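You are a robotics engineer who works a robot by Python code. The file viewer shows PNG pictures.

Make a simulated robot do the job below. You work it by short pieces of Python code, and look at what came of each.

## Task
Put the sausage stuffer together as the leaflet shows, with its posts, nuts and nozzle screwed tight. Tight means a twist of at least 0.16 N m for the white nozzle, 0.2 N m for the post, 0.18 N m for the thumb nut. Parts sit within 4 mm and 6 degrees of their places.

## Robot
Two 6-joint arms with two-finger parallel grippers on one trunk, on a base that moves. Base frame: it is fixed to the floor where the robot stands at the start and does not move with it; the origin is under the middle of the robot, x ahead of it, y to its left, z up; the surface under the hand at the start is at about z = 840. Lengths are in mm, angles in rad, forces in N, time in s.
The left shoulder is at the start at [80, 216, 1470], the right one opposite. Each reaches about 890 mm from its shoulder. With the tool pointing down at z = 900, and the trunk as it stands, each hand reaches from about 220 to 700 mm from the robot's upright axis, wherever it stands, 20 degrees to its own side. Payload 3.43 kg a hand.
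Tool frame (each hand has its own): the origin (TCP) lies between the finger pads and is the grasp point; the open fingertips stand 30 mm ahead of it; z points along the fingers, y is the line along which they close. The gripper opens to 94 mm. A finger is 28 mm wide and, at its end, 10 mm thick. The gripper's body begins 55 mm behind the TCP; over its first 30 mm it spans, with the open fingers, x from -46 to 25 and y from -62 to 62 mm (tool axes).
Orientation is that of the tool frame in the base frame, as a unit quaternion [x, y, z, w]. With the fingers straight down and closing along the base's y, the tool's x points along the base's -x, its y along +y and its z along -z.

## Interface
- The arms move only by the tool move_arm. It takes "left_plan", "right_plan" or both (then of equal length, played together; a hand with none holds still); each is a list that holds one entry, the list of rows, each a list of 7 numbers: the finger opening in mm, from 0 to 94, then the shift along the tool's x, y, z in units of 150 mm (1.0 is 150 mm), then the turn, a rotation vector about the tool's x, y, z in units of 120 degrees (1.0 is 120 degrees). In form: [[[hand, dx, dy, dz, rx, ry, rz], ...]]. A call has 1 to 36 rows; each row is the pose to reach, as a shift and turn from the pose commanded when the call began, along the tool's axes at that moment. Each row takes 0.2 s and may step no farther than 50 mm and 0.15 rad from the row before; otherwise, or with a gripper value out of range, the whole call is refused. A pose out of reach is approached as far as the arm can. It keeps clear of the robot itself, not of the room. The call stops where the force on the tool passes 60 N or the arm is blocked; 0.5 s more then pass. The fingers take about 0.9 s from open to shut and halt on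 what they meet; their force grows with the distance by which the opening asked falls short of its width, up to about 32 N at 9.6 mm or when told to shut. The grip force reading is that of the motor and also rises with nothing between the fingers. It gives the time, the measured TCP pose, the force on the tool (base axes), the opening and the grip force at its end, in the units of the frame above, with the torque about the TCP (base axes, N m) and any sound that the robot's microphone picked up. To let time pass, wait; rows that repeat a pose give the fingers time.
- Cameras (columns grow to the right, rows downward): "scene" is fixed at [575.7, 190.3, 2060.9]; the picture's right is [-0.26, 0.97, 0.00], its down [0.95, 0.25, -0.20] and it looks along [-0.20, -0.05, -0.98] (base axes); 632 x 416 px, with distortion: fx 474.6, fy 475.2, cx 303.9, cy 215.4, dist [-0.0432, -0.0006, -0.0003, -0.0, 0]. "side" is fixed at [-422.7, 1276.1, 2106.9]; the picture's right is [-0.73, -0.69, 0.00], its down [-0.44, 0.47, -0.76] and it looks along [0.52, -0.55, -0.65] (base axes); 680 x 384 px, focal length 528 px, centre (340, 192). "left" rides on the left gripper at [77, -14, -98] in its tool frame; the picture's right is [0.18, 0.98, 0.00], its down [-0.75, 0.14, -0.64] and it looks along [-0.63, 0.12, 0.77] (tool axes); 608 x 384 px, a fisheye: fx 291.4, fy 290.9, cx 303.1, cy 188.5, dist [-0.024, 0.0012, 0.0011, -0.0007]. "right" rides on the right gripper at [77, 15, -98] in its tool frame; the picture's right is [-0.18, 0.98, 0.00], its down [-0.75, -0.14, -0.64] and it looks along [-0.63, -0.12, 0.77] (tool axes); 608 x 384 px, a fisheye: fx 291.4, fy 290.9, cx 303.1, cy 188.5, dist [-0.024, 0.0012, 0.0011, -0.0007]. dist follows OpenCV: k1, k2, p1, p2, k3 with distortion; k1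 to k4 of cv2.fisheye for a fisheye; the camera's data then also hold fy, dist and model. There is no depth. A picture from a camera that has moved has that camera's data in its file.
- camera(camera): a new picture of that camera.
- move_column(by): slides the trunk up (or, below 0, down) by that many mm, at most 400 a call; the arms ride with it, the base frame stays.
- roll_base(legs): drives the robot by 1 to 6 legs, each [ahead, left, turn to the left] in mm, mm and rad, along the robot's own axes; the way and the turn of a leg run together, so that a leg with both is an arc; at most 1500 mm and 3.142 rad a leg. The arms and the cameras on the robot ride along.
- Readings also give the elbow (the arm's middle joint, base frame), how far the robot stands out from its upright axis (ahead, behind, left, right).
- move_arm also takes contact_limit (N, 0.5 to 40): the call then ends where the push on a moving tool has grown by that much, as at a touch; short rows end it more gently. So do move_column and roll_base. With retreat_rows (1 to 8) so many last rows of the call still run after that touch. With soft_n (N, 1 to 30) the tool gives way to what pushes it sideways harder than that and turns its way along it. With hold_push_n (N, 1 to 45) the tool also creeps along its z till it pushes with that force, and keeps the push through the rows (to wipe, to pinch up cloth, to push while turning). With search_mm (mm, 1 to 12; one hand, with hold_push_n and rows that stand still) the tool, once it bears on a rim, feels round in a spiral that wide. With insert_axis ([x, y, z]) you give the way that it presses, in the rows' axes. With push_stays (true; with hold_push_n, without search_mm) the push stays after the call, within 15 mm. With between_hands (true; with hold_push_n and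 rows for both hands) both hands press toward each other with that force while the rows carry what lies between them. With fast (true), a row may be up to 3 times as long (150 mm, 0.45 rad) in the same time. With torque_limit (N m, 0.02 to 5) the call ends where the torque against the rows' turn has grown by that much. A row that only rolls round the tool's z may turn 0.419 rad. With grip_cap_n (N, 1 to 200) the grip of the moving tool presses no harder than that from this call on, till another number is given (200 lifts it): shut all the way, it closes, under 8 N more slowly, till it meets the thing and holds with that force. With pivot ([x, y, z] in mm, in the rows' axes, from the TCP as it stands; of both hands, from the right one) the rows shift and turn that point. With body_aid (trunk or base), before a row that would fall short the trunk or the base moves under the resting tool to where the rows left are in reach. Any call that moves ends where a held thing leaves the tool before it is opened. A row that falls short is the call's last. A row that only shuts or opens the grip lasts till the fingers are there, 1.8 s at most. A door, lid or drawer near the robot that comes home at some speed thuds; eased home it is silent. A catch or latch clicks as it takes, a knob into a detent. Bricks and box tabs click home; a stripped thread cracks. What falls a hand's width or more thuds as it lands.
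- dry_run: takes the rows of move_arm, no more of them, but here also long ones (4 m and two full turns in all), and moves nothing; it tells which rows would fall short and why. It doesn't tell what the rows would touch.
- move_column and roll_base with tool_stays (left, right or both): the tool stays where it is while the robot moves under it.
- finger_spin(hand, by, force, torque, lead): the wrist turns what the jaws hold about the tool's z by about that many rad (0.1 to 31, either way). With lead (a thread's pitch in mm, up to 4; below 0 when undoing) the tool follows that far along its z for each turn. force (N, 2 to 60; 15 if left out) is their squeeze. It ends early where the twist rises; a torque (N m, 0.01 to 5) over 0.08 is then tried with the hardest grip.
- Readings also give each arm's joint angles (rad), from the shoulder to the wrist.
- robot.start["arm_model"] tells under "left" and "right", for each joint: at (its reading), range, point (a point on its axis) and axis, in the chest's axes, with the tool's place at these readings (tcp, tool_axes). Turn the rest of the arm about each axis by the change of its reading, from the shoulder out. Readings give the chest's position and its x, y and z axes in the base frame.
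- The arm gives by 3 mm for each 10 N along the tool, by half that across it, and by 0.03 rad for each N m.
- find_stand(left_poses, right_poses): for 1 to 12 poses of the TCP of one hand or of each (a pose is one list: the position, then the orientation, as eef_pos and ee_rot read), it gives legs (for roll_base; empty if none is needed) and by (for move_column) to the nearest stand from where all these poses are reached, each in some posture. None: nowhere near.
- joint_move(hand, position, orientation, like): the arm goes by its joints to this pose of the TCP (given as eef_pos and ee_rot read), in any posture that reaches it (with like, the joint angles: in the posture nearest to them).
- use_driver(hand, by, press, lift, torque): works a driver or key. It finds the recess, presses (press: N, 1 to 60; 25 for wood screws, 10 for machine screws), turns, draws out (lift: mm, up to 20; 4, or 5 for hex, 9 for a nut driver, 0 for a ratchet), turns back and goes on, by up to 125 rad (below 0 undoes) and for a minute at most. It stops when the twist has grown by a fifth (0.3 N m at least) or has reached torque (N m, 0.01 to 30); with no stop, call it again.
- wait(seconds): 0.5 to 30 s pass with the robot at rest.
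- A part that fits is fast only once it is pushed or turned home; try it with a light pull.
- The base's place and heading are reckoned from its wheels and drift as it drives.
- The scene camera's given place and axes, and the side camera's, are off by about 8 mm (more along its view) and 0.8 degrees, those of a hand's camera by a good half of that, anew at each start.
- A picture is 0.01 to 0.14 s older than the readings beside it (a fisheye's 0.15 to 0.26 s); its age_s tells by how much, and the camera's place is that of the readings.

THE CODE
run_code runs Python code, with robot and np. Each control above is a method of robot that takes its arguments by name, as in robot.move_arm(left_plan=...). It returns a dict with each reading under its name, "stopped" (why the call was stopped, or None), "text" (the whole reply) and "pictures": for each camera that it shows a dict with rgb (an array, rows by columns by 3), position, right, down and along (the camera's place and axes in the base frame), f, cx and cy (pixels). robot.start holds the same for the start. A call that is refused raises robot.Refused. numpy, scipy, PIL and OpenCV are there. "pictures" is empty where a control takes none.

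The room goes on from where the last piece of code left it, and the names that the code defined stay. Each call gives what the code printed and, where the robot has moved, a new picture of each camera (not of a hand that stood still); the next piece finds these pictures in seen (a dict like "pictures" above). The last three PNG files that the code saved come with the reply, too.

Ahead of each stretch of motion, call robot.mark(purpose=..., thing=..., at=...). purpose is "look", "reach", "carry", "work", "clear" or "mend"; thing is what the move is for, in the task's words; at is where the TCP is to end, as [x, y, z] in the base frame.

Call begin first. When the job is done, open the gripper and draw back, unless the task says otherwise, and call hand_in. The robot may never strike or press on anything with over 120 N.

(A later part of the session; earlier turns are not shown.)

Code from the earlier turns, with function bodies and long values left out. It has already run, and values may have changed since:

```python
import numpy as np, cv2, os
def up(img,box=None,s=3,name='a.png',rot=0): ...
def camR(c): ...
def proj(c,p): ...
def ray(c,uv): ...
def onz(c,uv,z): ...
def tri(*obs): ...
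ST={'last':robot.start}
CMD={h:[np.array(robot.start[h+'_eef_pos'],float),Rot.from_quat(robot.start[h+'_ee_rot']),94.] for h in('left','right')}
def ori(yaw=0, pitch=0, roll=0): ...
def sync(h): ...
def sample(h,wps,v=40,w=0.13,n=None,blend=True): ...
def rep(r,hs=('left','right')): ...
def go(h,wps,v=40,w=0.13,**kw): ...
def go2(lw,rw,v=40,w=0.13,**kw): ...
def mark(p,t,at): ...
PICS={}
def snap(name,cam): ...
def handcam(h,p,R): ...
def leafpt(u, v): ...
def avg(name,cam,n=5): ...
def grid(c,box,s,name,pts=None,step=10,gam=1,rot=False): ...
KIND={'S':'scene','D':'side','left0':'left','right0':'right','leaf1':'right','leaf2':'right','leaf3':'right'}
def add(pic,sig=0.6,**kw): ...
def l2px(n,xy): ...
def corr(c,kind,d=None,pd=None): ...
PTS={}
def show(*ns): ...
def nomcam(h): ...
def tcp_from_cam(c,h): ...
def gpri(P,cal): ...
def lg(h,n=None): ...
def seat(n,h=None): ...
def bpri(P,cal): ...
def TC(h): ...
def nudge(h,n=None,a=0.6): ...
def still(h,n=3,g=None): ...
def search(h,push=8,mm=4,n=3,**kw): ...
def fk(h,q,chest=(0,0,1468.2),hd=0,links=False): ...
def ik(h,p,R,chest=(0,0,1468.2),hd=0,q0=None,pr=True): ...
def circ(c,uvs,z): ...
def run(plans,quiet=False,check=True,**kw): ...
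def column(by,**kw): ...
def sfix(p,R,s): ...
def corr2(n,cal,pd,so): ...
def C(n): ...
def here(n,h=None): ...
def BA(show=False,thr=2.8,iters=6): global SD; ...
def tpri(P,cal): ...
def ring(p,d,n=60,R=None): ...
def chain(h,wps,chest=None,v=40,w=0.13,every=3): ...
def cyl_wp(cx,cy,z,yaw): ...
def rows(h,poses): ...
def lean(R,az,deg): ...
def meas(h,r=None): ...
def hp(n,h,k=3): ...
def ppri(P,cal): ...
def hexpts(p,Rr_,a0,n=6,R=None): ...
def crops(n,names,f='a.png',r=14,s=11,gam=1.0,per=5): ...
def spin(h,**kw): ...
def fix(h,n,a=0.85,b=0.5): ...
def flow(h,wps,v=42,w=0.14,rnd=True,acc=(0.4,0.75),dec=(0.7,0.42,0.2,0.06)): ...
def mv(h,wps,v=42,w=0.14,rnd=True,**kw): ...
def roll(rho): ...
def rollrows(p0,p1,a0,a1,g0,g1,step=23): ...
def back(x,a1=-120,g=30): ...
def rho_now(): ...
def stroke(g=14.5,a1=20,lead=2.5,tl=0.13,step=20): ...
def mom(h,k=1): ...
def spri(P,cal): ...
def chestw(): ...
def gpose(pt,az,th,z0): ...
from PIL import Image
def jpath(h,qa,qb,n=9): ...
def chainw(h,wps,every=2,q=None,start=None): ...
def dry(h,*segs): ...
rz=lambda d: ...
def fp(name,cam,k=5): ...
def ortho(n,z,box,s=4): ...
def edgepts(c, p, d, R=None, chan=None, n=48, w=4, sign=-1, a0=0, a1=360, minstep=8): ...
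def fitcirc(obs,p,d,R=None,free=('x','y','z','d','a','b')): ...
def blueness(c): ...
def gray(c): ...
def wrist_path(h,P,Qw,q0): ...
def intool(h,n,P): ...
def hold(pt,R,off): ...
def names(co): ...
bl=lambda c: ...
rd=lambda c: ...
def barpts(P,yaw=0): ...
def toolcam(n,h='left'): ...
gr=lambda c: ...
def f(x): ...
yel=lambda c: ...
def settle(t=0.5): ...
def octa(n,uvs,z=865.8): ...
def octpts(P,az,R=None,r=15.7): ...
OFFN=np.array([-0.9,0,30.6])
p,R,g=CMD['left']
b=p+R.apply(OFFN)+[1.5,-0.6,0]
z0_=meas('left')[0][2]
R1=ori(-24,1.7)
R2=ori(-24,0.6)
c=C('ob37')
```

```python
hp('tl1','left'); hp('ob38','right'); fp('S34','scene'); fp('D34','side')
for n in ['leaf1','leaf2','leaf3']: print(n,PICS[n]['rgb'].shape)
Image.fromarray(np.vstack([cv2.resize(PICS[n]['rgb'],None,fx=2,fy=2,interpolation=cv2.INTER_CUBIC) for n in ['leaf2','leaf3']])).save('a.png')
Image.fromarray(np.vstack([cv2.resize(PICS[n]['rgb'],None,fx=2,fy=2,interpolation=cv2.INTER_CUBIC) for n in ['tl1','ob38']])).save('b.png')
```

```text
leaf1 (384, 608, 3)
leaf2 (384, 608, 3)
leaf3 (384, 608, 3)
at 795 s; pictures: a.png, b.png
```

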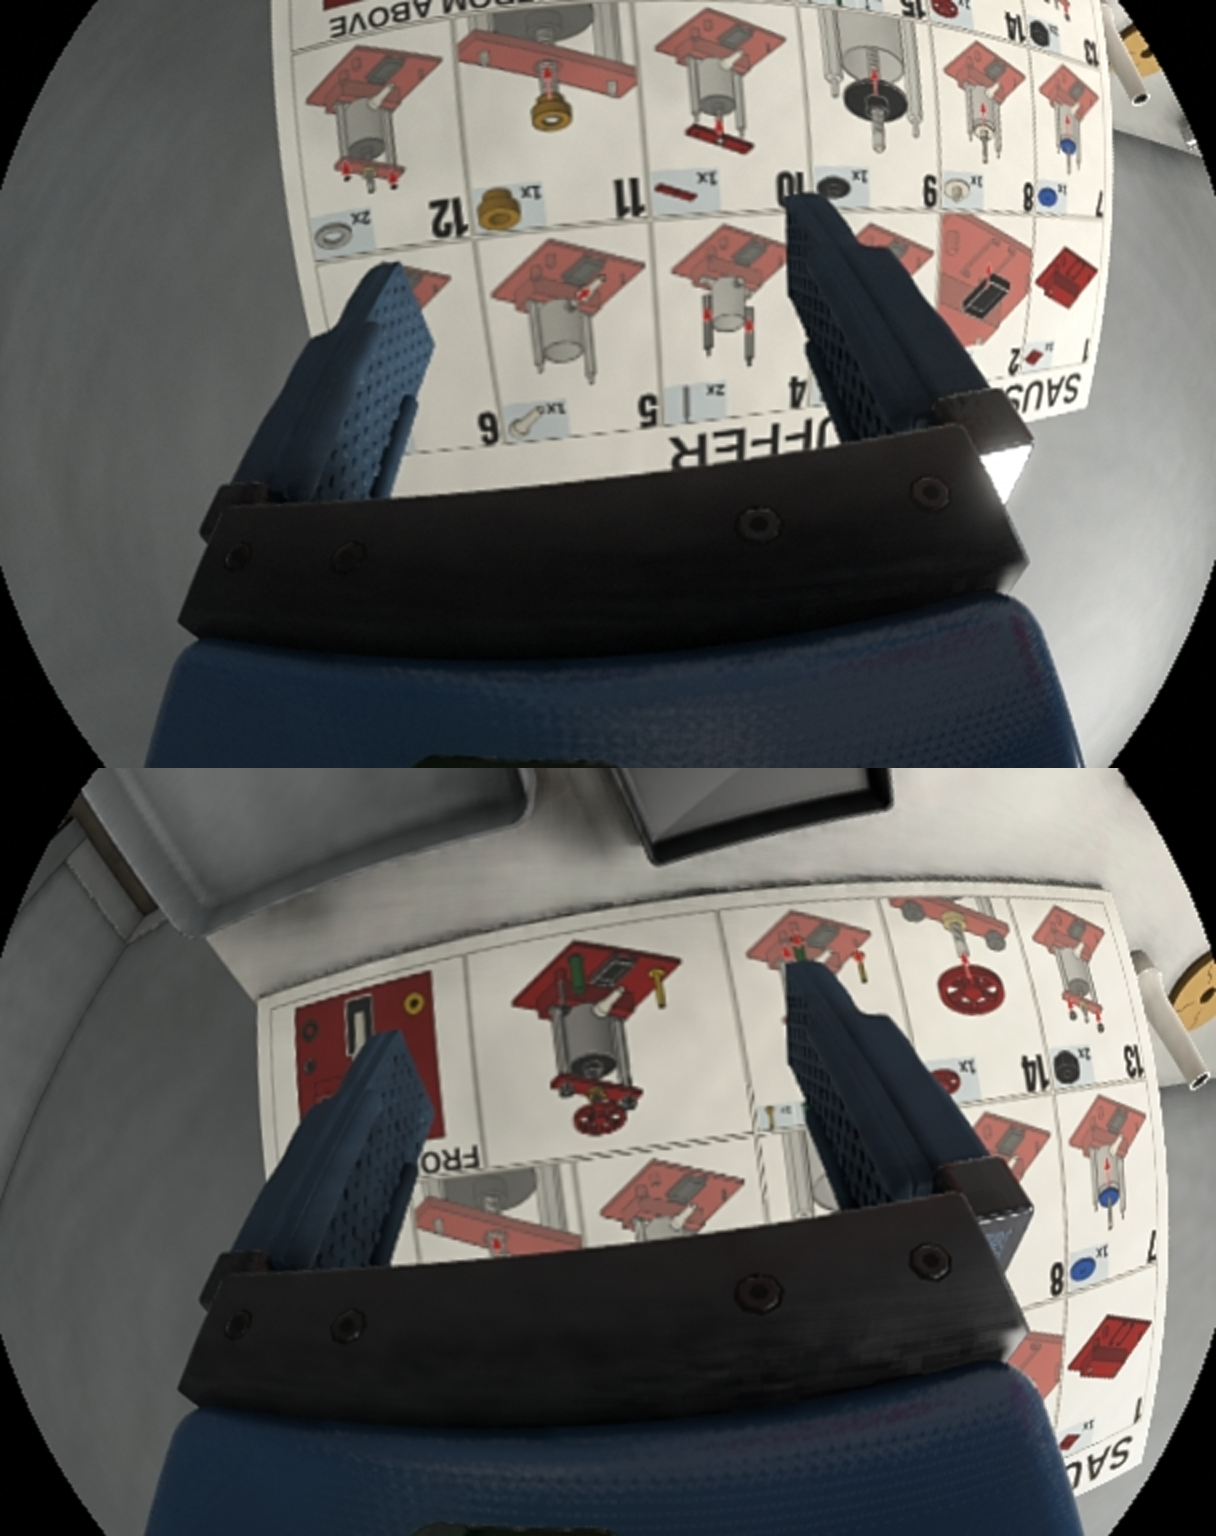

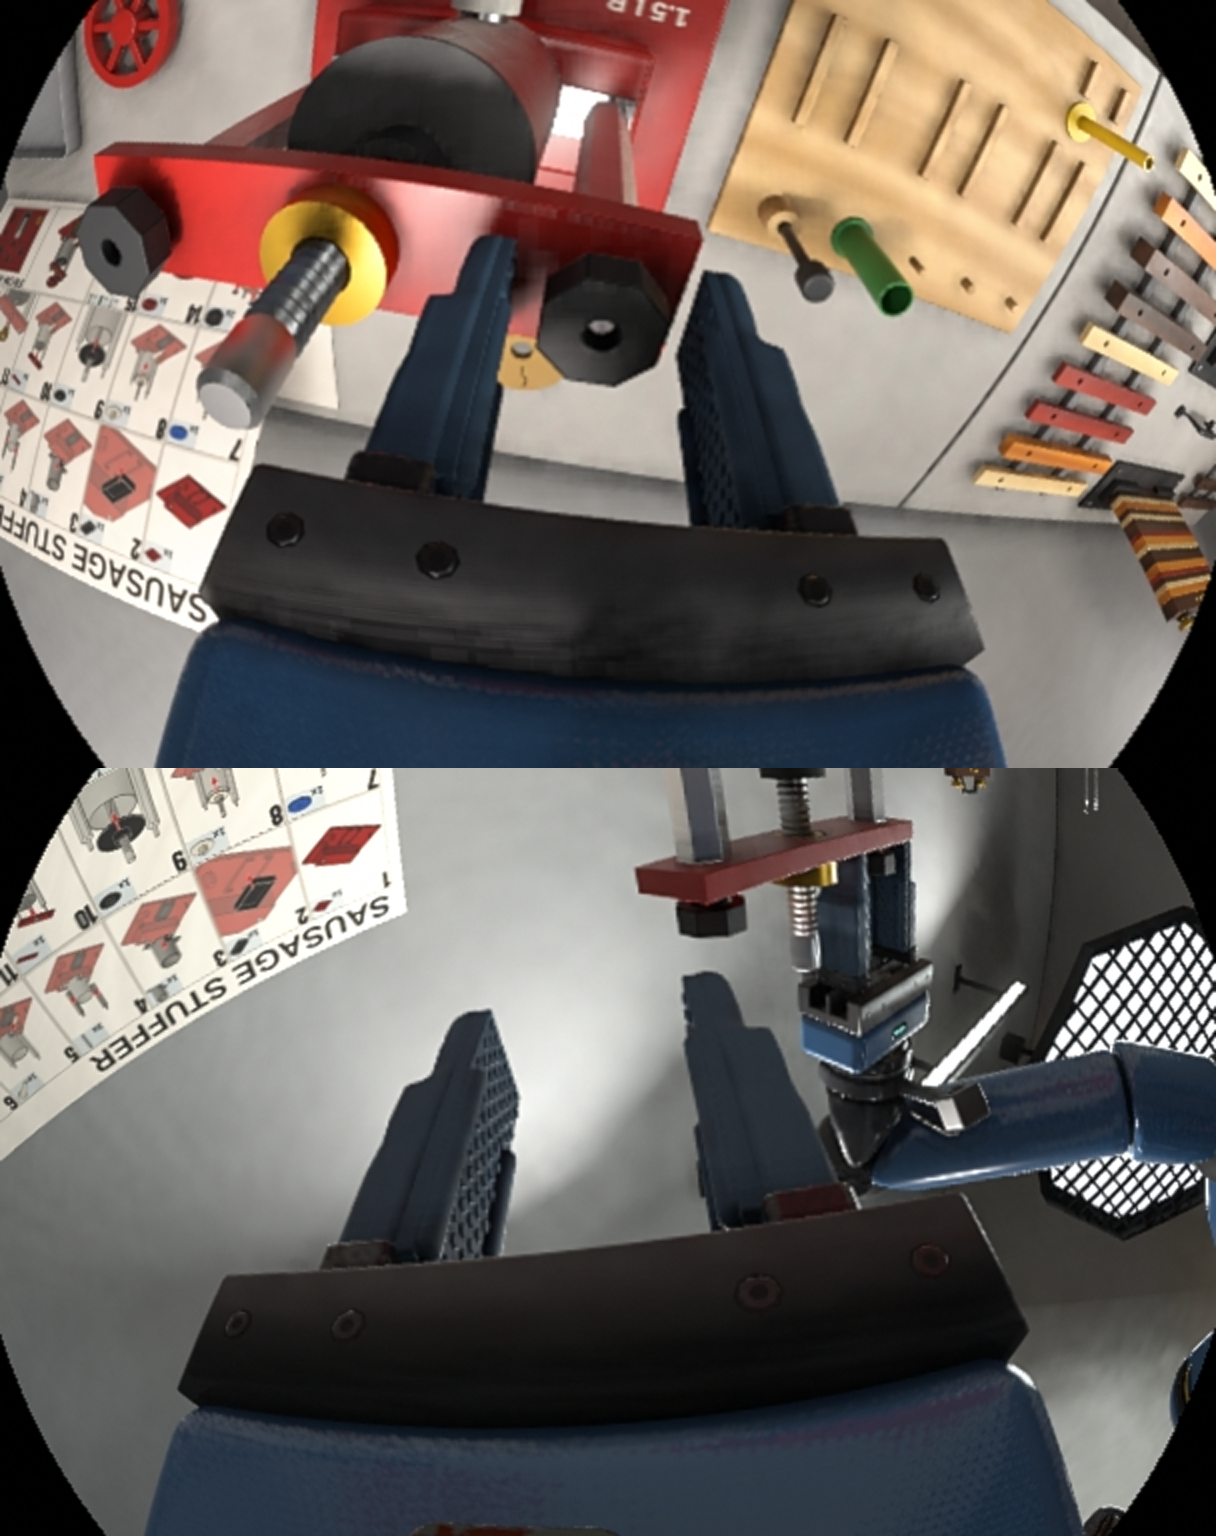

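```python
a=grid(C('leaf3'),(420,55,520,175),7,None,step=0)[::-1,::-1]
b=grid(C('leaf3'),(250,75,350,195),7,None,step=0)[::-1,::-1]
Image.fromarray(np.hstack([a,b])).save('a.png')
# wheel in stored pictures: choose those with largest apparent size
W=np.array([407.4,-182.9,858])
L=[]
for n in PICS:
    try:
        c=C(n); uv=proj(c,W)[0]; d=np.linalg.norm(c['position']-W)
        if 20<uv[0]<590 and 15<uv[1]<235 and KIND.get(n) in('left','right') and (W-c['position'])@c['along']>0: L.append((round(d),n,uv.round(),round(float(np.degrees(np.arcsin((c['position'][2]-W[2])/d))))))
    except Exception as e: pass
L.sort(key=lambda x:x[0]); print(L[:20])
ims=[]
for d,n,uv,el in L[:8]:
    hw=291*75/d
    im=grid(C(n),(uv[0]-hw,uv[1]-hw,uv[0]+hw,uv[1]+hw),180/hw,None,step=0); im=cv2.resize(im,(360,360)); cv2.putText(im,n,(5,20),0,0.6,(0,255,0),1); ims.append(im)
Image.fromarray(np.vstack([np.hstack(ims[:4]),np.hstack(ims[4:8])])).save('b.png')
a=grid(C('tl1'),(85,110,185,225),7,None,pts=np.vstack([proj(C('tl1'),ring([438.8,111.3,1144],12.5,30)),proj(C('tl1'),ring([438.8,111.3,1142],16,30))]))
b=grid(C('ob38'),(375,40,435,109),805/69,None,pts=np.vstack([proj(C('ob38'),ring([438.8,111.3,1144],12.5,30))]))
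Image.fromarray(np.hstack([a[:800],b[:800]])).save('c.png')
```

```text
[(168, 'tray2', array([ 98., 133.]), 43), (205, 'tray1', array([139.,  93.]), 53), (359, 'n4', array([586., 110.]), 22), (389, 'ped1', array([ 68., 116.]), 40), (392, 'tray3', array([ 76., 229.]), 27), (400, 'tray7', array([ 80., 192.]), 33), (401, 'n1', array([532., 168.]), 20), (431, 'p2g', array([317., 217.]), 44), (438, 'nb6', array([138.,  83.]), 55), (439, 'nb7', array([457., 103.]), 54), (443, 'nb5', array([142.,  79.]), 56), (450, 'nb4', array([145.,  78.]), 56), (470, 'p1e', array([39., 43.]), 40), (485, 'p1g', array([ 54., 120.]), 38), (486, 'bl10', array([165., 123.]), 38), (487, 'bl8', array([166., 122.]), 38), (488, 'bl9', array([165., 122.]), 39), (489, 'bl5', array([166., 123.]), 39), (489, 'bl6', array([166., 123.]), 39), (489, 'bl7', array([166., 123.]), 39)]
at 795 s; pictures: a.png, b.png, c.png
```

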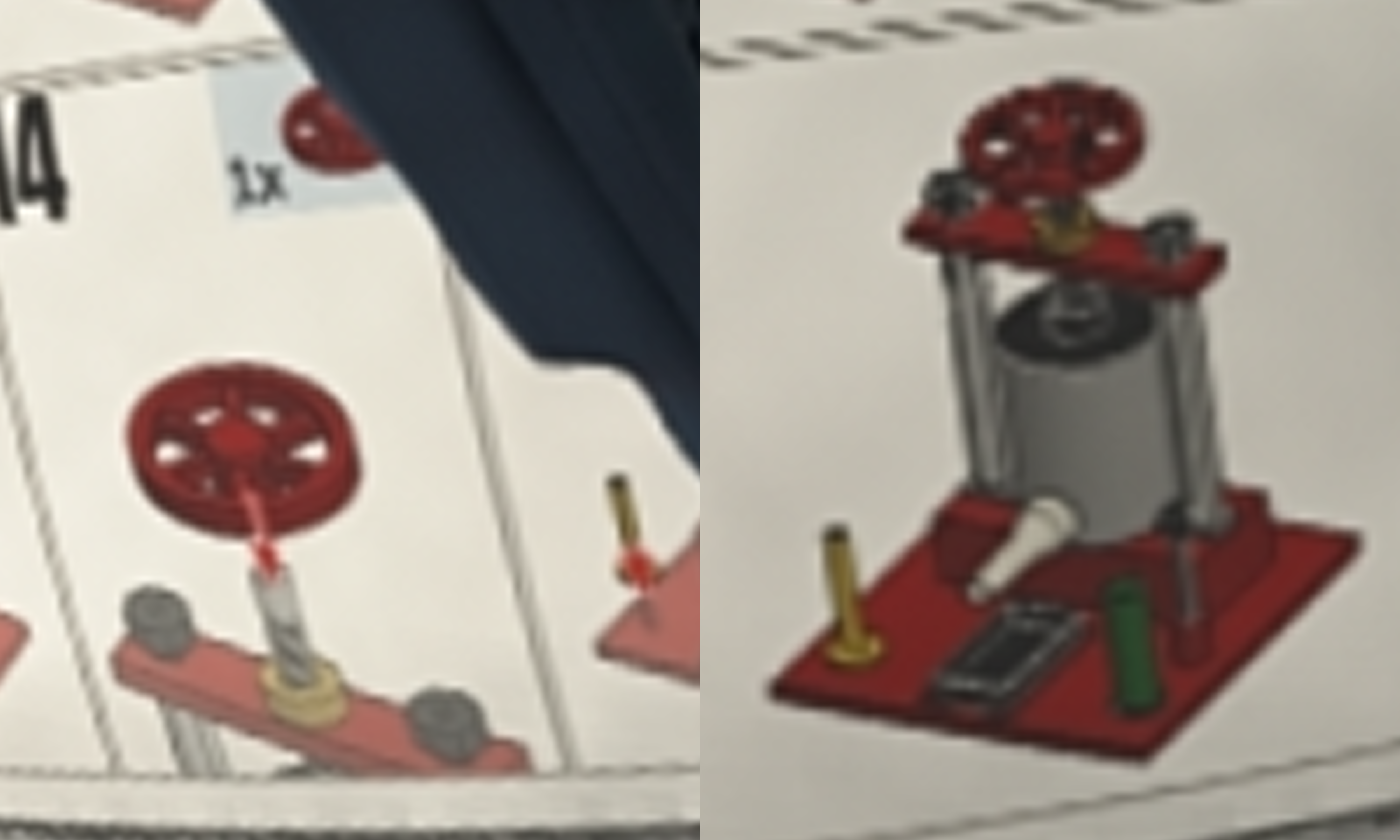

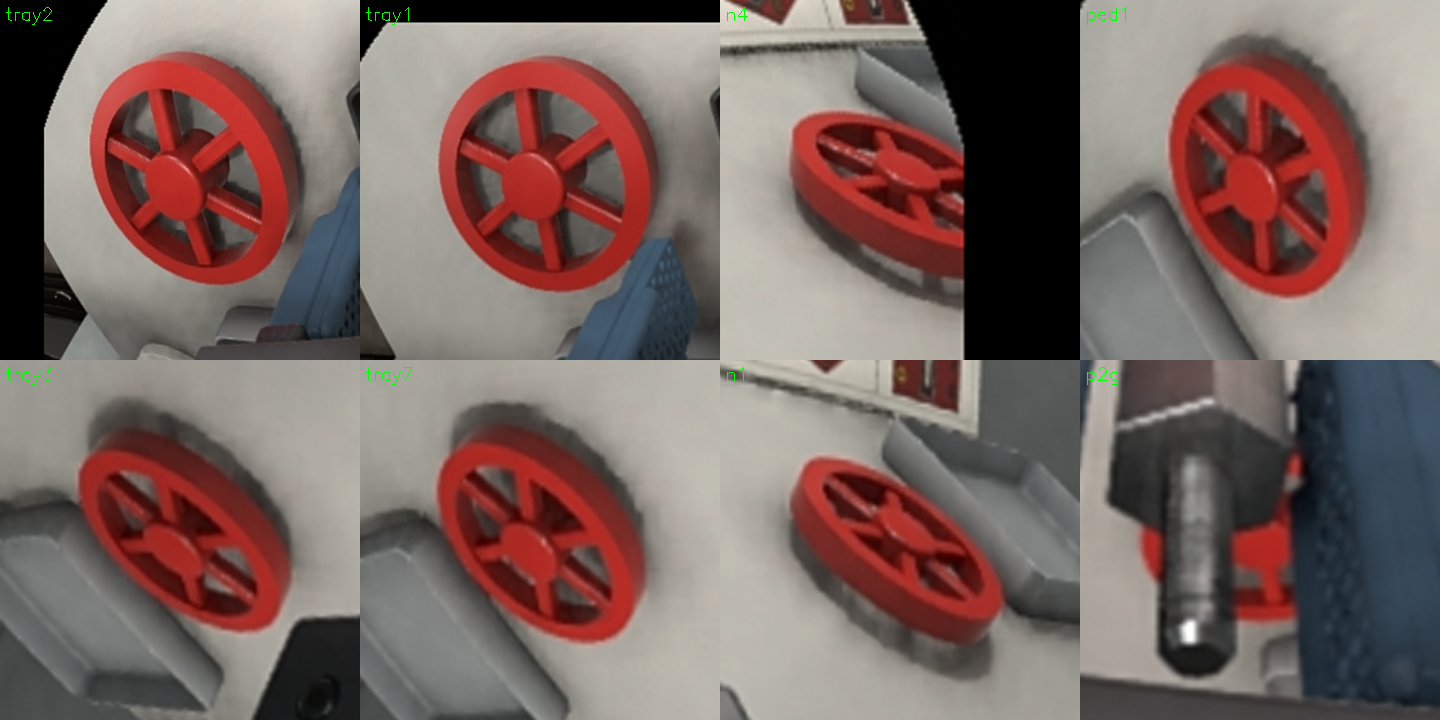

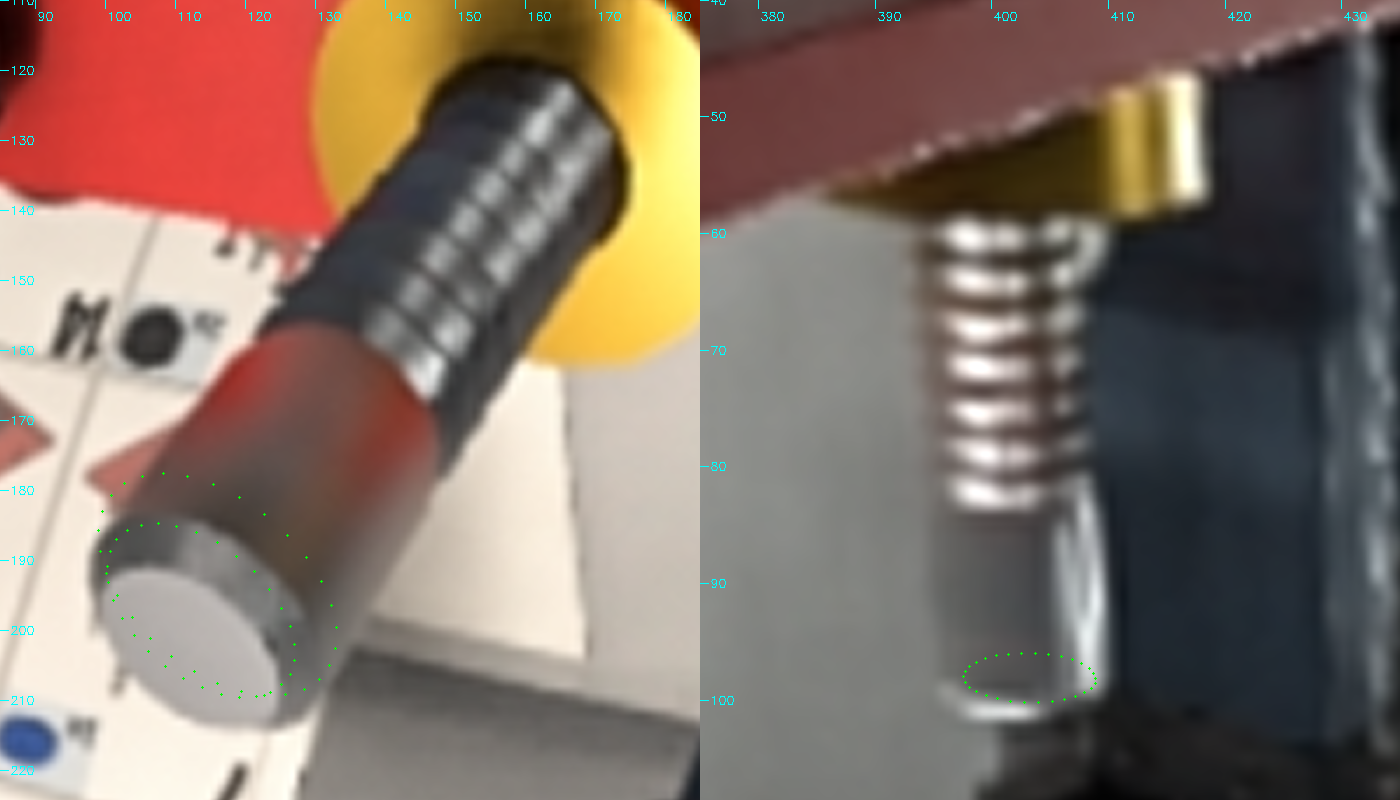

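```python
p=np.array([407.4,-182.9,864.6]); 
ims=[ortho(n,864.6,(345,470,-245,-120),5) for n in ['tray1','tray2']]
Image.fromarray(np.hstack(ims)).save('a.png')
print(tri((C('tl1'),(112.2,202.3)),(C('ob38'),(402.3,99.7))))
c=C('tl1'); e=edgepts(c,[440,111.3,1145],12.5,chan=gray(c),w=3,sign=0); 
```

```text
(array([ 439.8,  111.2, 1145.9]), [array([-0.7,  0.5]), array([ 0.2, -0.3])])
at 795 s; pictures: a.png
```

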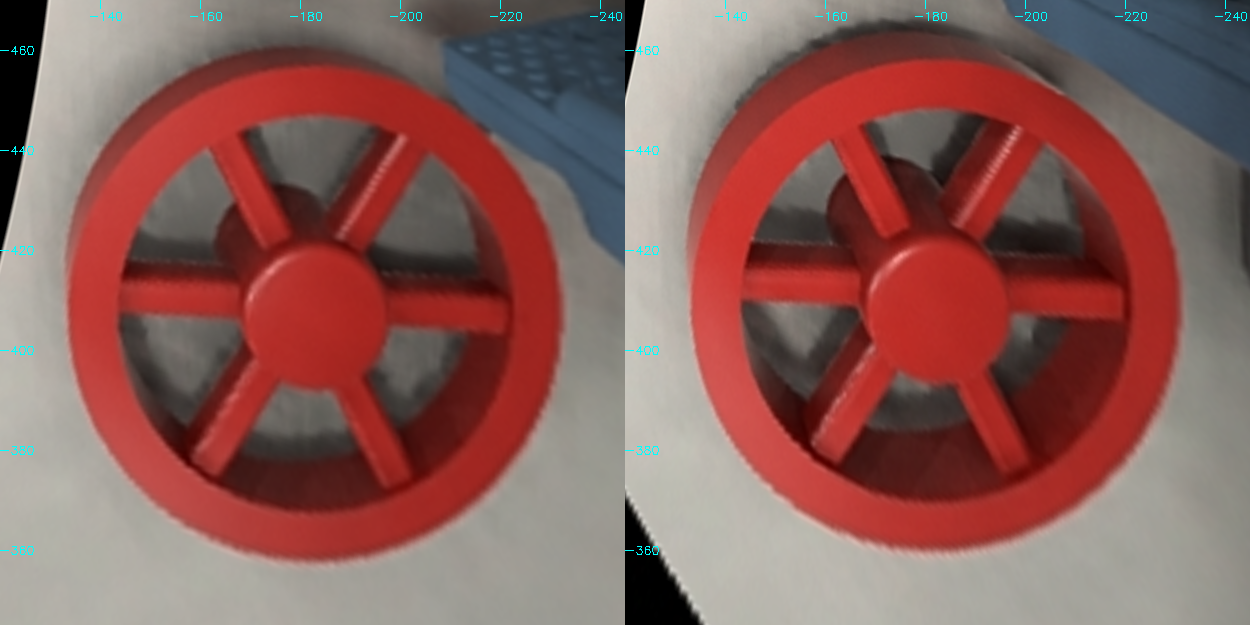

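```python
def padview(n,h,w,side,s=10):
    c=toolcam(n,h); xs=np.arange(-25,25,1/s); zs=np.arange(40,-30,-1/s)
    Z,X=np.meshgrid(zs,xs,indexing='ij'); uv=proj(c,np.c_[X.ravel(),np.full(X.size,side*w/2),Z.ravel()]).astype(np.float32)
    img=(255*(c['rgb']/255.)**0.55).astype(np.uint8)
    im=cv2.remap(img,uv[:,0].reshape(X.shape),uv[:,1].reshape(X.shape),cv2.INTER_CUBIC).copy()
    for x in range(-20,25,5): cv2.line(im,(int((x+25)*s),0),(int((x+25)*s),10),(0,255,255),1); cv2.putText(im,str(x),(int((x+25)*s)-8,22),0,0.4,(0,255,255),1)
    for z in range(-25,40,5): cv2.line(im,(0,int((40-z)*s)),(10,int((40-z)*s)),(0,255,255),1); cv2.putText(im,str(z),(12,int((40-z)*s)+4),0,0.4,(0,255,255),1)
    return im
print(seen.keys(), ST['last']['right_grip_width'])
Image.fromarray(np.hstack([padview('ob38','right',44,-1),padview('leaf2','right',94,-1),padview('leaf2','right',94,1)])).save('a.png')
red=lambda c:c['rgb'][...,0].astype(float)-c['rgb'][...,1].astype(float)
ims=[]
for n in ['n4','n1','tray2']:
    c=C(n); uv=proj(c,[407.4,-182.9,858])[0]; d=np.linalg.norm(c['position']-[407,-183,858]); hw=291*68/d
    pts=np.vstack([proj(c,ring([408,-183,863.5],100,60)),proj(c,ring([408,-183,849.5],100,60))])
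    ims.append(cv2.resize(grid(c,(uv[0]-hw,uv[1]-hw,uv[0]+hw,uv[1]+hw),250/hw,None,pts=pts,step=0),(500,500)))
Image.fromarray(np.hstack(ims)).save('b.png')
```

```text
dict_keys(['scene', 'right', 'left', 'side']) 44.0
at 795 s; pictures: a.png, b.png
```

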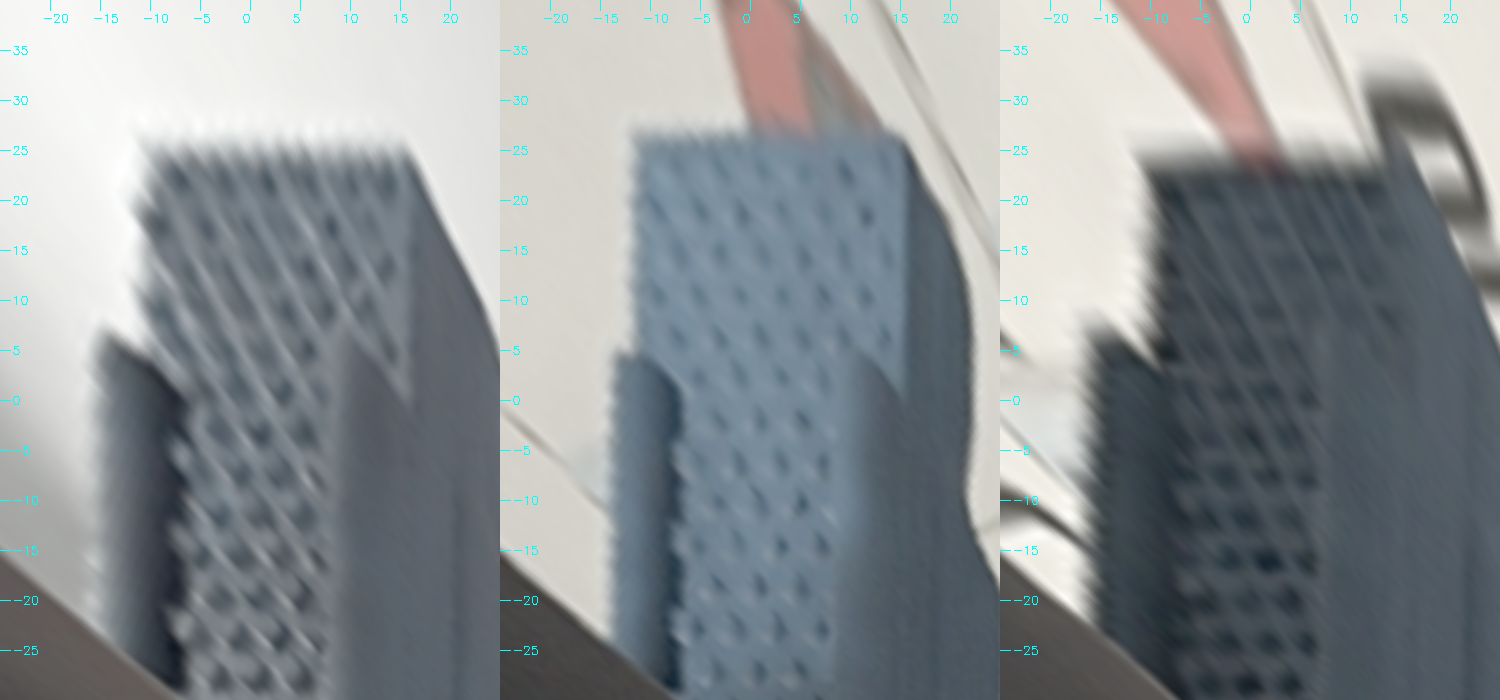

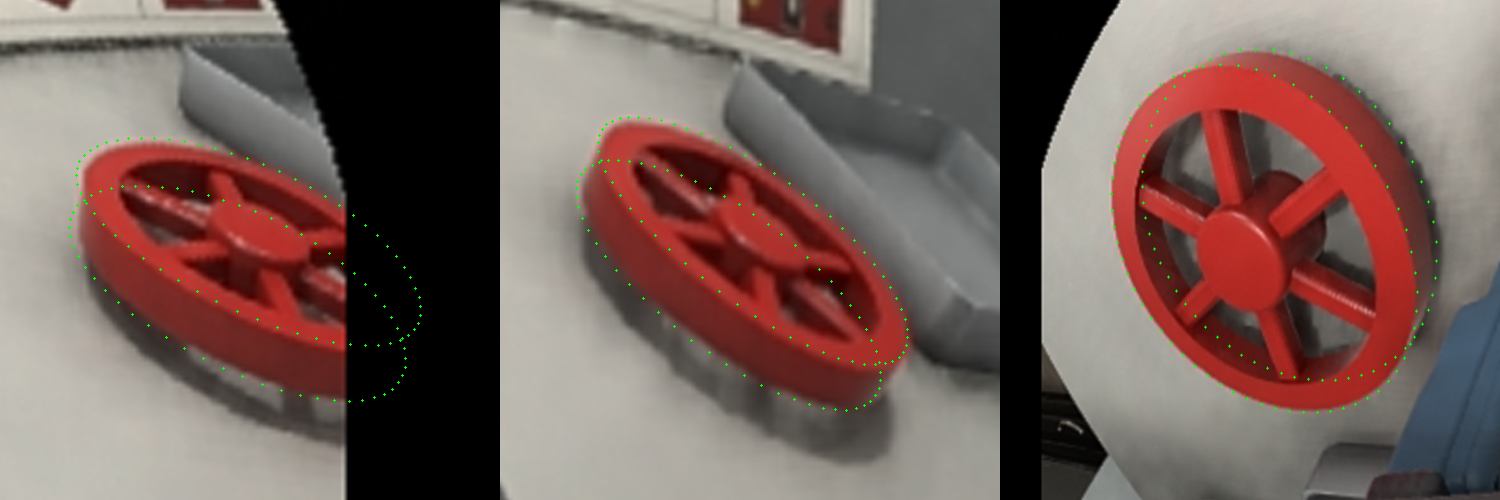

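```python
def sideview(n,h,x=14,s=9):
    c=toolcam(n,h); ys=np.arange(-55,55,1/s); zs=np.arange(40,-30,-1/s)
    Z,Y=np.meshgrid(zs,ys,indexing='ij'); uv=proj(c,np.c_[np.full(Y.size,x),Y.ravel(),Z.ravel()]).astype(np.float32)
    img=(255*(c['rgb']/255.)**0.5).astype(np.uint8)
    im=cv2.remap(img,uv[:,0].reshape(Y.shape),uv[:,1].reshape(Y.shape),cv2.INTER_CUBIC).copy()
    for y in range(-50,55,5): cv2.line(im,(int((y+55)*s),0),(int((y+55)*s),10),(0,255,255),1); cv2.putText(im,str(y),(int((y+55)*s)-8,22),0,0.4,(0,255,255),1)
    for z in range(-25,40,5): cv2.line(im,(0,int((40-z)*s)),(10,int((40-z)*s)),(0,255,255),1); cv2.putText(im,str(z),(12,int((40-z)*s)+4),0,0.4,(0,255,255),1)
    return im
Image.fromarray(np.vstack([sideview('ob38','right'),sideview('tl1','left')])).save('a.png')
obs=[];obs2=[]
for n in ['tray1','tray2']:
    c=C(n)
    e=edgepts(c,[408,-183,863.5],98,chan=red(c),w=3,sign=-1,a0=100,a1=290); 
    e2=edgepts(c,[408,-183,863.5],78,chan=red(c),w=3,sign=1,a0=-60,a1=110,n=60,minstep=25)
    print(n,len(e),len(e2)); fitcirc([(c,e)],[408,-183,863.5],98,free=('x','y','d')); fitcirc([(c,e2)],[408,-183,863.5],78,free=('x','y','d'))
    obs.append((c,e)); obs2.append((c,e2))
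ims=[]
for n in ['tray1','tray2']:
    c=C(n); uv=proj(c,[407.4,-182.9,858])[0]; d=np.linalg.norm(c['position']-[407,-183,858]); hw=291*62/d
    ims.append(cv2.resize(grid(c,(uv[0]-hw,uv[1]-hw,uv[0]+hw,uv[1]+hw),375/hw,None,step=10),(750,750)))
Image.fromarray(np.hstack(ims)).save('b.png')
```

```text
tray1 48 46
{'x': 406.48, 'y': -183.33, 'z': 863.5, 'd': 99.54, 'a': 0.0, 'b': 0.0} rms 0.07 n 48
{'x': 406.6, 'y': -183.39, 'z': 863.5, 'd': 79.6, 'a': 0.0, 'b': 0.0} rms 0.06 n 46
tray2 48 46
{'x': 407.83, 'y': -182.66, 'z': 863.5, 'd': 98.94, 'a': 0.0, 'b': 0.0} rms 0.07 n 48
{'x': 408.03, 'y': -182.8, 'z': 863.5, 'd': 79.1, 'a': 0.0, 'b': 0.0} rms 0.09 n 46
at 795 s; pictures: a.png, b.png
```

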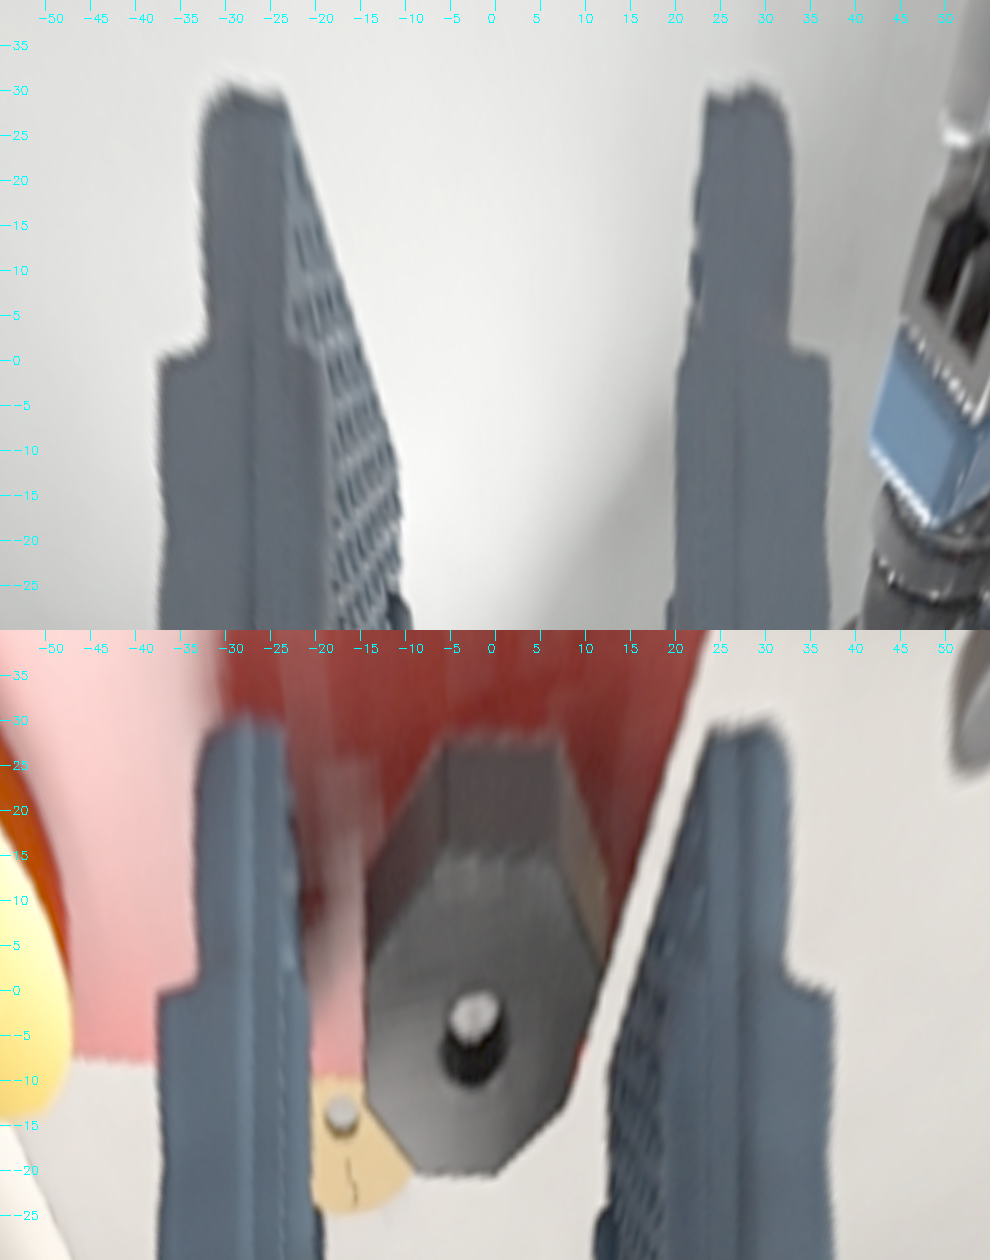

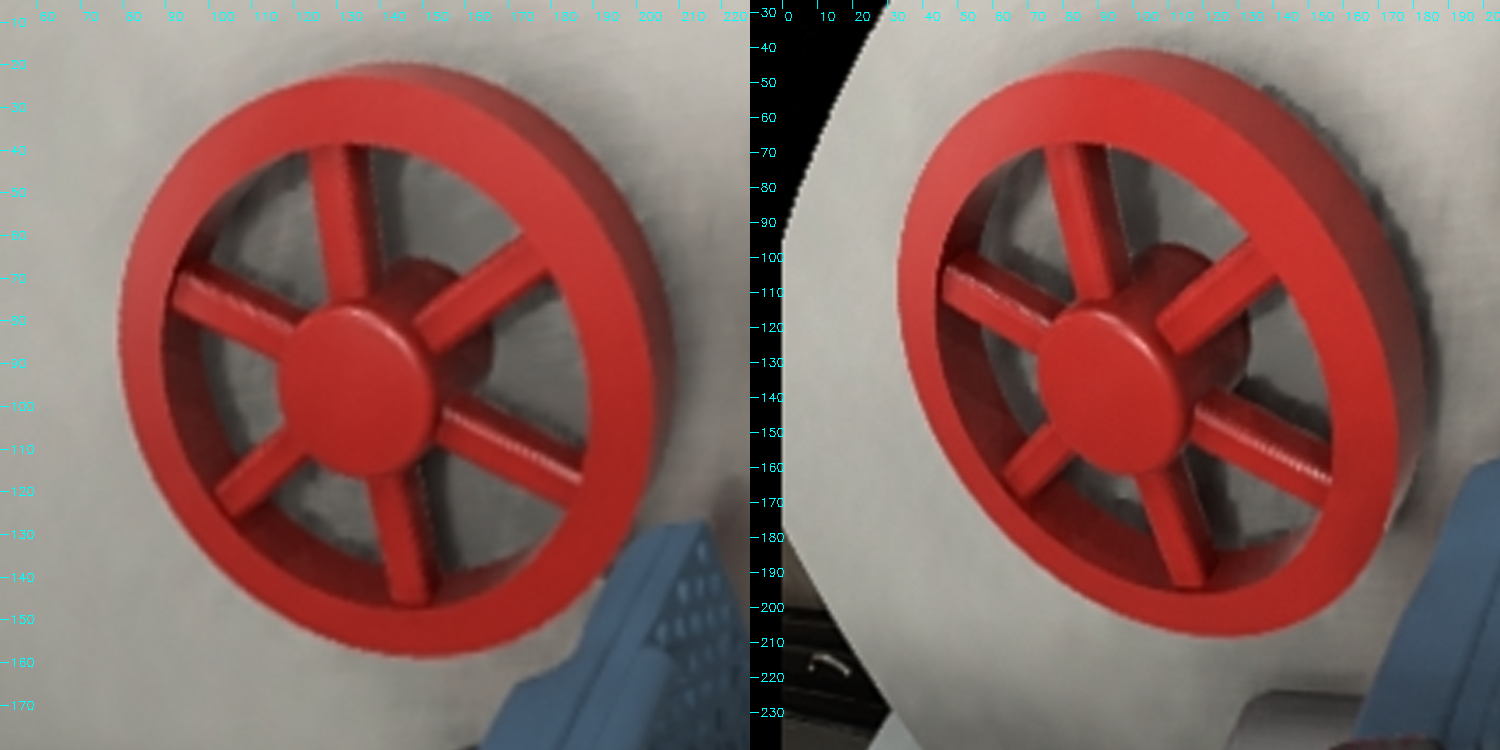

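```python
def best(Wp,half,k=8,size=360,vmax=235,names=None,gam=1):
    Wp=np.array(Wp,float); L=[]
    for n in (names or PICS):
        try:
            c=C(n); uv=proj(c,Wp)[0]; d=np.linalg.norm(c['position']-Wp)
            if 20<uv[0]<590 and 15<uv[1]<vmax and KIND.get(n) in('left','right') and (Wp-c['position'])@c['along']>0:
                if all(np.linalg.norm(C(m[1])['position']-c['position'])>25 for m in L): L.append((round(d),n,uv.round(),round(float(np.degrees(np.arcsin((c['position'][2]-Wp[2])/d))))))
        except Exception as e: pass
    L.sort(key=lambda x:x[0]); print([(a,b,d) for a,b,_,d in L[:k]]); ims=[]
    for d,n,uv,el in L[:k]:
        hw=291*half/d
        im=grid(C(n),(uv[0]-hw,uv[1]-hw,uv[0]+hw,uv[1]+hw),size/2/hw,None,step=0,gam=gam); im=cv2.resize(im,(size,size)); cv2.putText(im,n,(5,20),0,0.6,(0,255,0),1); ims.append(im)
    while len(ims)%4: ims.append(ims[0]*0)
    return np.vstack([np.hstack(ims[i:i+4]) for i in range(0,len(ims),4)])
Image.fromarray(best([486,314.3,905],70,12)).save('a.png')
Image.fromarray(best([369.8,14.3,875],35,12)).save('b.png')
print(PTS)
```

```text
[(194, 'na1', 33), (200, 'cyl6', 44), (248, 'ld2', 1), (259, 'ld1', 9), (269, 'p1b', 45), (276, 'wh2', 0), (282, 'o1', 66), (286, 'wh1', 8), (294, 'p1c', 50), (304, 'left2', 42), (307, 'wh5', 28), (308, 'cyl13', 41)]
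[(203, 'tray4', 36), (208, 'n4', 34), (232, 'tray3', 44), (247, 'tray7', 53), (249, 'n1', 29), (253, 'ped1', 67), (280, 'n6', 15), (292, 'cyl13', 53), (307, 'p2e', 76), (316, 'p2d', 81), (317, 'p2g', 64), (319, 'cyl11', 56)]
{'bFL': array([510.37, 236.87, 854.64]), 'bFR': array([510.96, -10.82, 854.62]), 'bNL': array([268.37, 237.08, 854.65]), 'barC': array([642.33, 541.62, 850.88]), 'barN': array([572.18, 541.69, 850.96]), 'blue': array([410.41, 520.91, 862.85]), 'bush': array([281.46, 373.63, 871.57]), 'cyl': array([669.97, 369.62, 957.95]), 'earR': array([652.01, 302.38, 844.5 ]), 'lBL': array([570.89,  -2.55, 843.67]), 'lBR': array([ 569.31, -423.12,  844.23]), 'lF': array([762.36,  -3.25, 842.32]), 'lTR': array([ 721.8 , -425.77, 1104.77]), 'lf1': array([ 702.92,   -1.83, 1077.02]), 'lf10': array([636.72, -53.92, 961.56]), 'lf11': array([620.94, -55.03, 934.88]), 'lf12': array([ 686.4 ,  -84.15, 1047.48]), 'lf13': array([ 669.57,  -84.74, 1017.78]), 'lf14': array([653.34, -85.32, 989.2 ]), 'lf15': array([621.49, -86.52, 934.5 ]), 'lf16': array([ 653.04, -117.96,  989.49]), 'lf17': array([ 637.22, -118.08,  961.62]), 'lf18': array([ 621.2 , -118.19,  934.92]), 'lf19': array([ 653.93, -150.67,  989.14]), 'lf2': array([ 678.04,  -16.03, 1048.61]), 'lf20': array([ 637.27, -150.23,  961.52]), 'lf21': array([ 621.88, -149.91,  934.42]), 'lf22': array([ 637.36, -182.34,  961.81]), 'lf23': array([ 622.2 , -213.39,  934.68]), 'lf24': array([ 653.32, -248.29,  989.87]), 'lf25': array([ 638.13, -247.11,  961.56]), 'lf26': array([ 621.32, -244.44,  935.54]), 'lf27': array([ 606.74, -243.06,  908.74]), 'lf28': array([ 670.73, -283.79, 1018.24]), 'lf29': array([ 654.19, -281.53,  989.54]), 'lf3': array([ 670.13,   -9.55, 1016.62]), 'lf30': array([ 637.66, -279.  ,  962.01]), 'lf31':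 array([ 622.46, -276.96,  934.77]), 'lf32': array([ 606.67, -274.26,  908.95]), 'lf33': array([ 687.72, -319.83, 1047.95]), 'lf34': array([ 670.25, -316.56, 1018.48]), 'lf35': array([ 637.88, -311.14,  962.05]), 'lf36': array([ 621.79, -307.9 ,  935.56]), 'lf37': array([ 704.76, -356.4 , 1078.49]), 'lf38': array([ 670.49, -349.72, 1018.55]), 'lf39': array([ 654.33, -346.89,  989.7 ]), 'lf4': array([652.92, -15.18, 988.32]), 'lf40': array([ 621.87, -339.55,  935.5 ]), 'lf41': array([ 607.35, -337.29,  908.73]), 'lf42': array([ 587.64, -326.21,  894.73]), 'lf43': array([ 688.25, -387.58, 1048.04]), 'lf44': array([ 671.4 , -383.92, 1018.35]), 'lf45': array([ 653.43, -378.4 ,  990.4 ]), 'lf46': array([ 638.24, -375.8 ,  962.19]), 'lf47': array([ 622.29, -371.75,  935.31]), 'lf48': array([ 608.14, -369.76,  907.81]), 'lf49': array([ 719.36, -442.68, 1078.3 ]), 'lf5': array([620.63, -23.55, 934.97]), 'lf50': array([ 684.2 , -415.75, 1048.66]), 'lf51': array([ 667.85, -412.11, 1019.5 ]), 'lf52': array([ 654.67, -412.61,  989.87]), 'lf53': array([ 638.23, -407.94,  962.13]), 'lf54': array([ 622.94, -404.46,  934.74]), 'lf55': array([ 608.87, -402.41,  906.98]), 'lf6': array([589.7 , -32.11, 878.01]), 'lf7': array([ 685.78,  -50.73, 1047.5 ]), 'lf8': array([ 669.41,  -51.65, 1017.85]), 'lf9': array([652.61, -52.87, 989.41]), 'lid': array([380.48, 326.76, 880.76]), 'noz': array([631.89,  56.64, 923.7 ]), 'nutA': array([449.34, 435.47, 865.76]), 'nutB': array([282.95, 428.99, 865.75]), 'pFL': array([475.16, 199.73, 900.09]), 'pFR': array([475.43,  26.54, 900.1 ]), 'pNL': array([399.53, 199.5 , 899.99]), 'pegY': array([312.59, 208.46, 879.63]), 'post1': array([ 490.3 ,  499.45, 1012.99]), 'post2': array([ 491.09,  559.9 , 1012.88]), 'sock': array([369.79,  14.35, 883.78]), 'studL':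 array([437.98, 183.16, 920.55]), 'studR': array([438.08,  42.34, 920.63]), 'tFL': array([ 527.99, -146.6 ,  856.05]), 'tFR': array([ 545.68, -234.91,  856.29]), 'tNL': array([ 479.49, -156.45,  858.37]), 'tNR': array([ 498.03, -244.71,  856.96]), 'wFL': array([519.64, 588.99, 843.63]), 'wFR': array([513.4 , 274.73, 845.35]), 'wNL': array([252.19, 593.94, 846.02]), 'wNR': array([244.22, 280.51, 844.76]), 'wa1': array([282.15, 524.03, 856.72]), 'wa2': array([283.21, 568.97, 856.71]), 'wheel': array([ 407.39, -182.92,  864.57]), 'white': array([382.96, 431.41, 883.64]), 'yel': array([317.75, 533.56, 932.49]), 'g_rm': array([ 24.09, -47.61, -57.25]), 'g_rp': array([ 24.08,  47.61, -57.27]), 'g_s1m': array([ 24.34, -21.88, -65.6 ]), 'g_s1p': array([ 24.35,  21.89, -65.57]), 'g_s2m': array([ 24.33, -39.87, -65.56]), 'g_s2p': array([ 24.33,  39.86, -65.58]), 'g_tfm': array([-13.98, -48.58,  29.23]), 'g_tfp': array([-14.01,  48.56,  29.21]), 'g_tnm': array([ 13.97, -48.51,  29.29]), 'g_tnp': array([13.99, 48.49, 29.3 ]), 'bNR': array([268.88, -11.98, 854.6 ]), 'frL': array([275.31, 141.79, 859.64]), 'frR': array([274.93,  82.49, 859.62]), 'pegG': array([312.69,  16.87, 880.78]), 'green': array([486.58, 379.36, 932.17]), 'prick': array([485.99, 314.31, 950.95]), 'barF': array([712.55, 541.58, 850.99]), 'cork': array([647.7 , 163.98, 846.6 ]), 'earL': array([687.81, 437.47, 844.5 ]), 'pNR': array([399.41,  26.68, 899.96]), 'pt1': array([ 490.2 ,  499.39, 1036.94]), 'pt2': array([ 491.17,  559.99, 1036.99]), 'stub': array([373.56, 111.93, 924.2 ]), 'spB': array([ 303.9 , -360.24,  850.54]), 'spT': array([ 304.  , -360.24, 1079.25])}
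at 795 s; pictures: a.png, b.png
```

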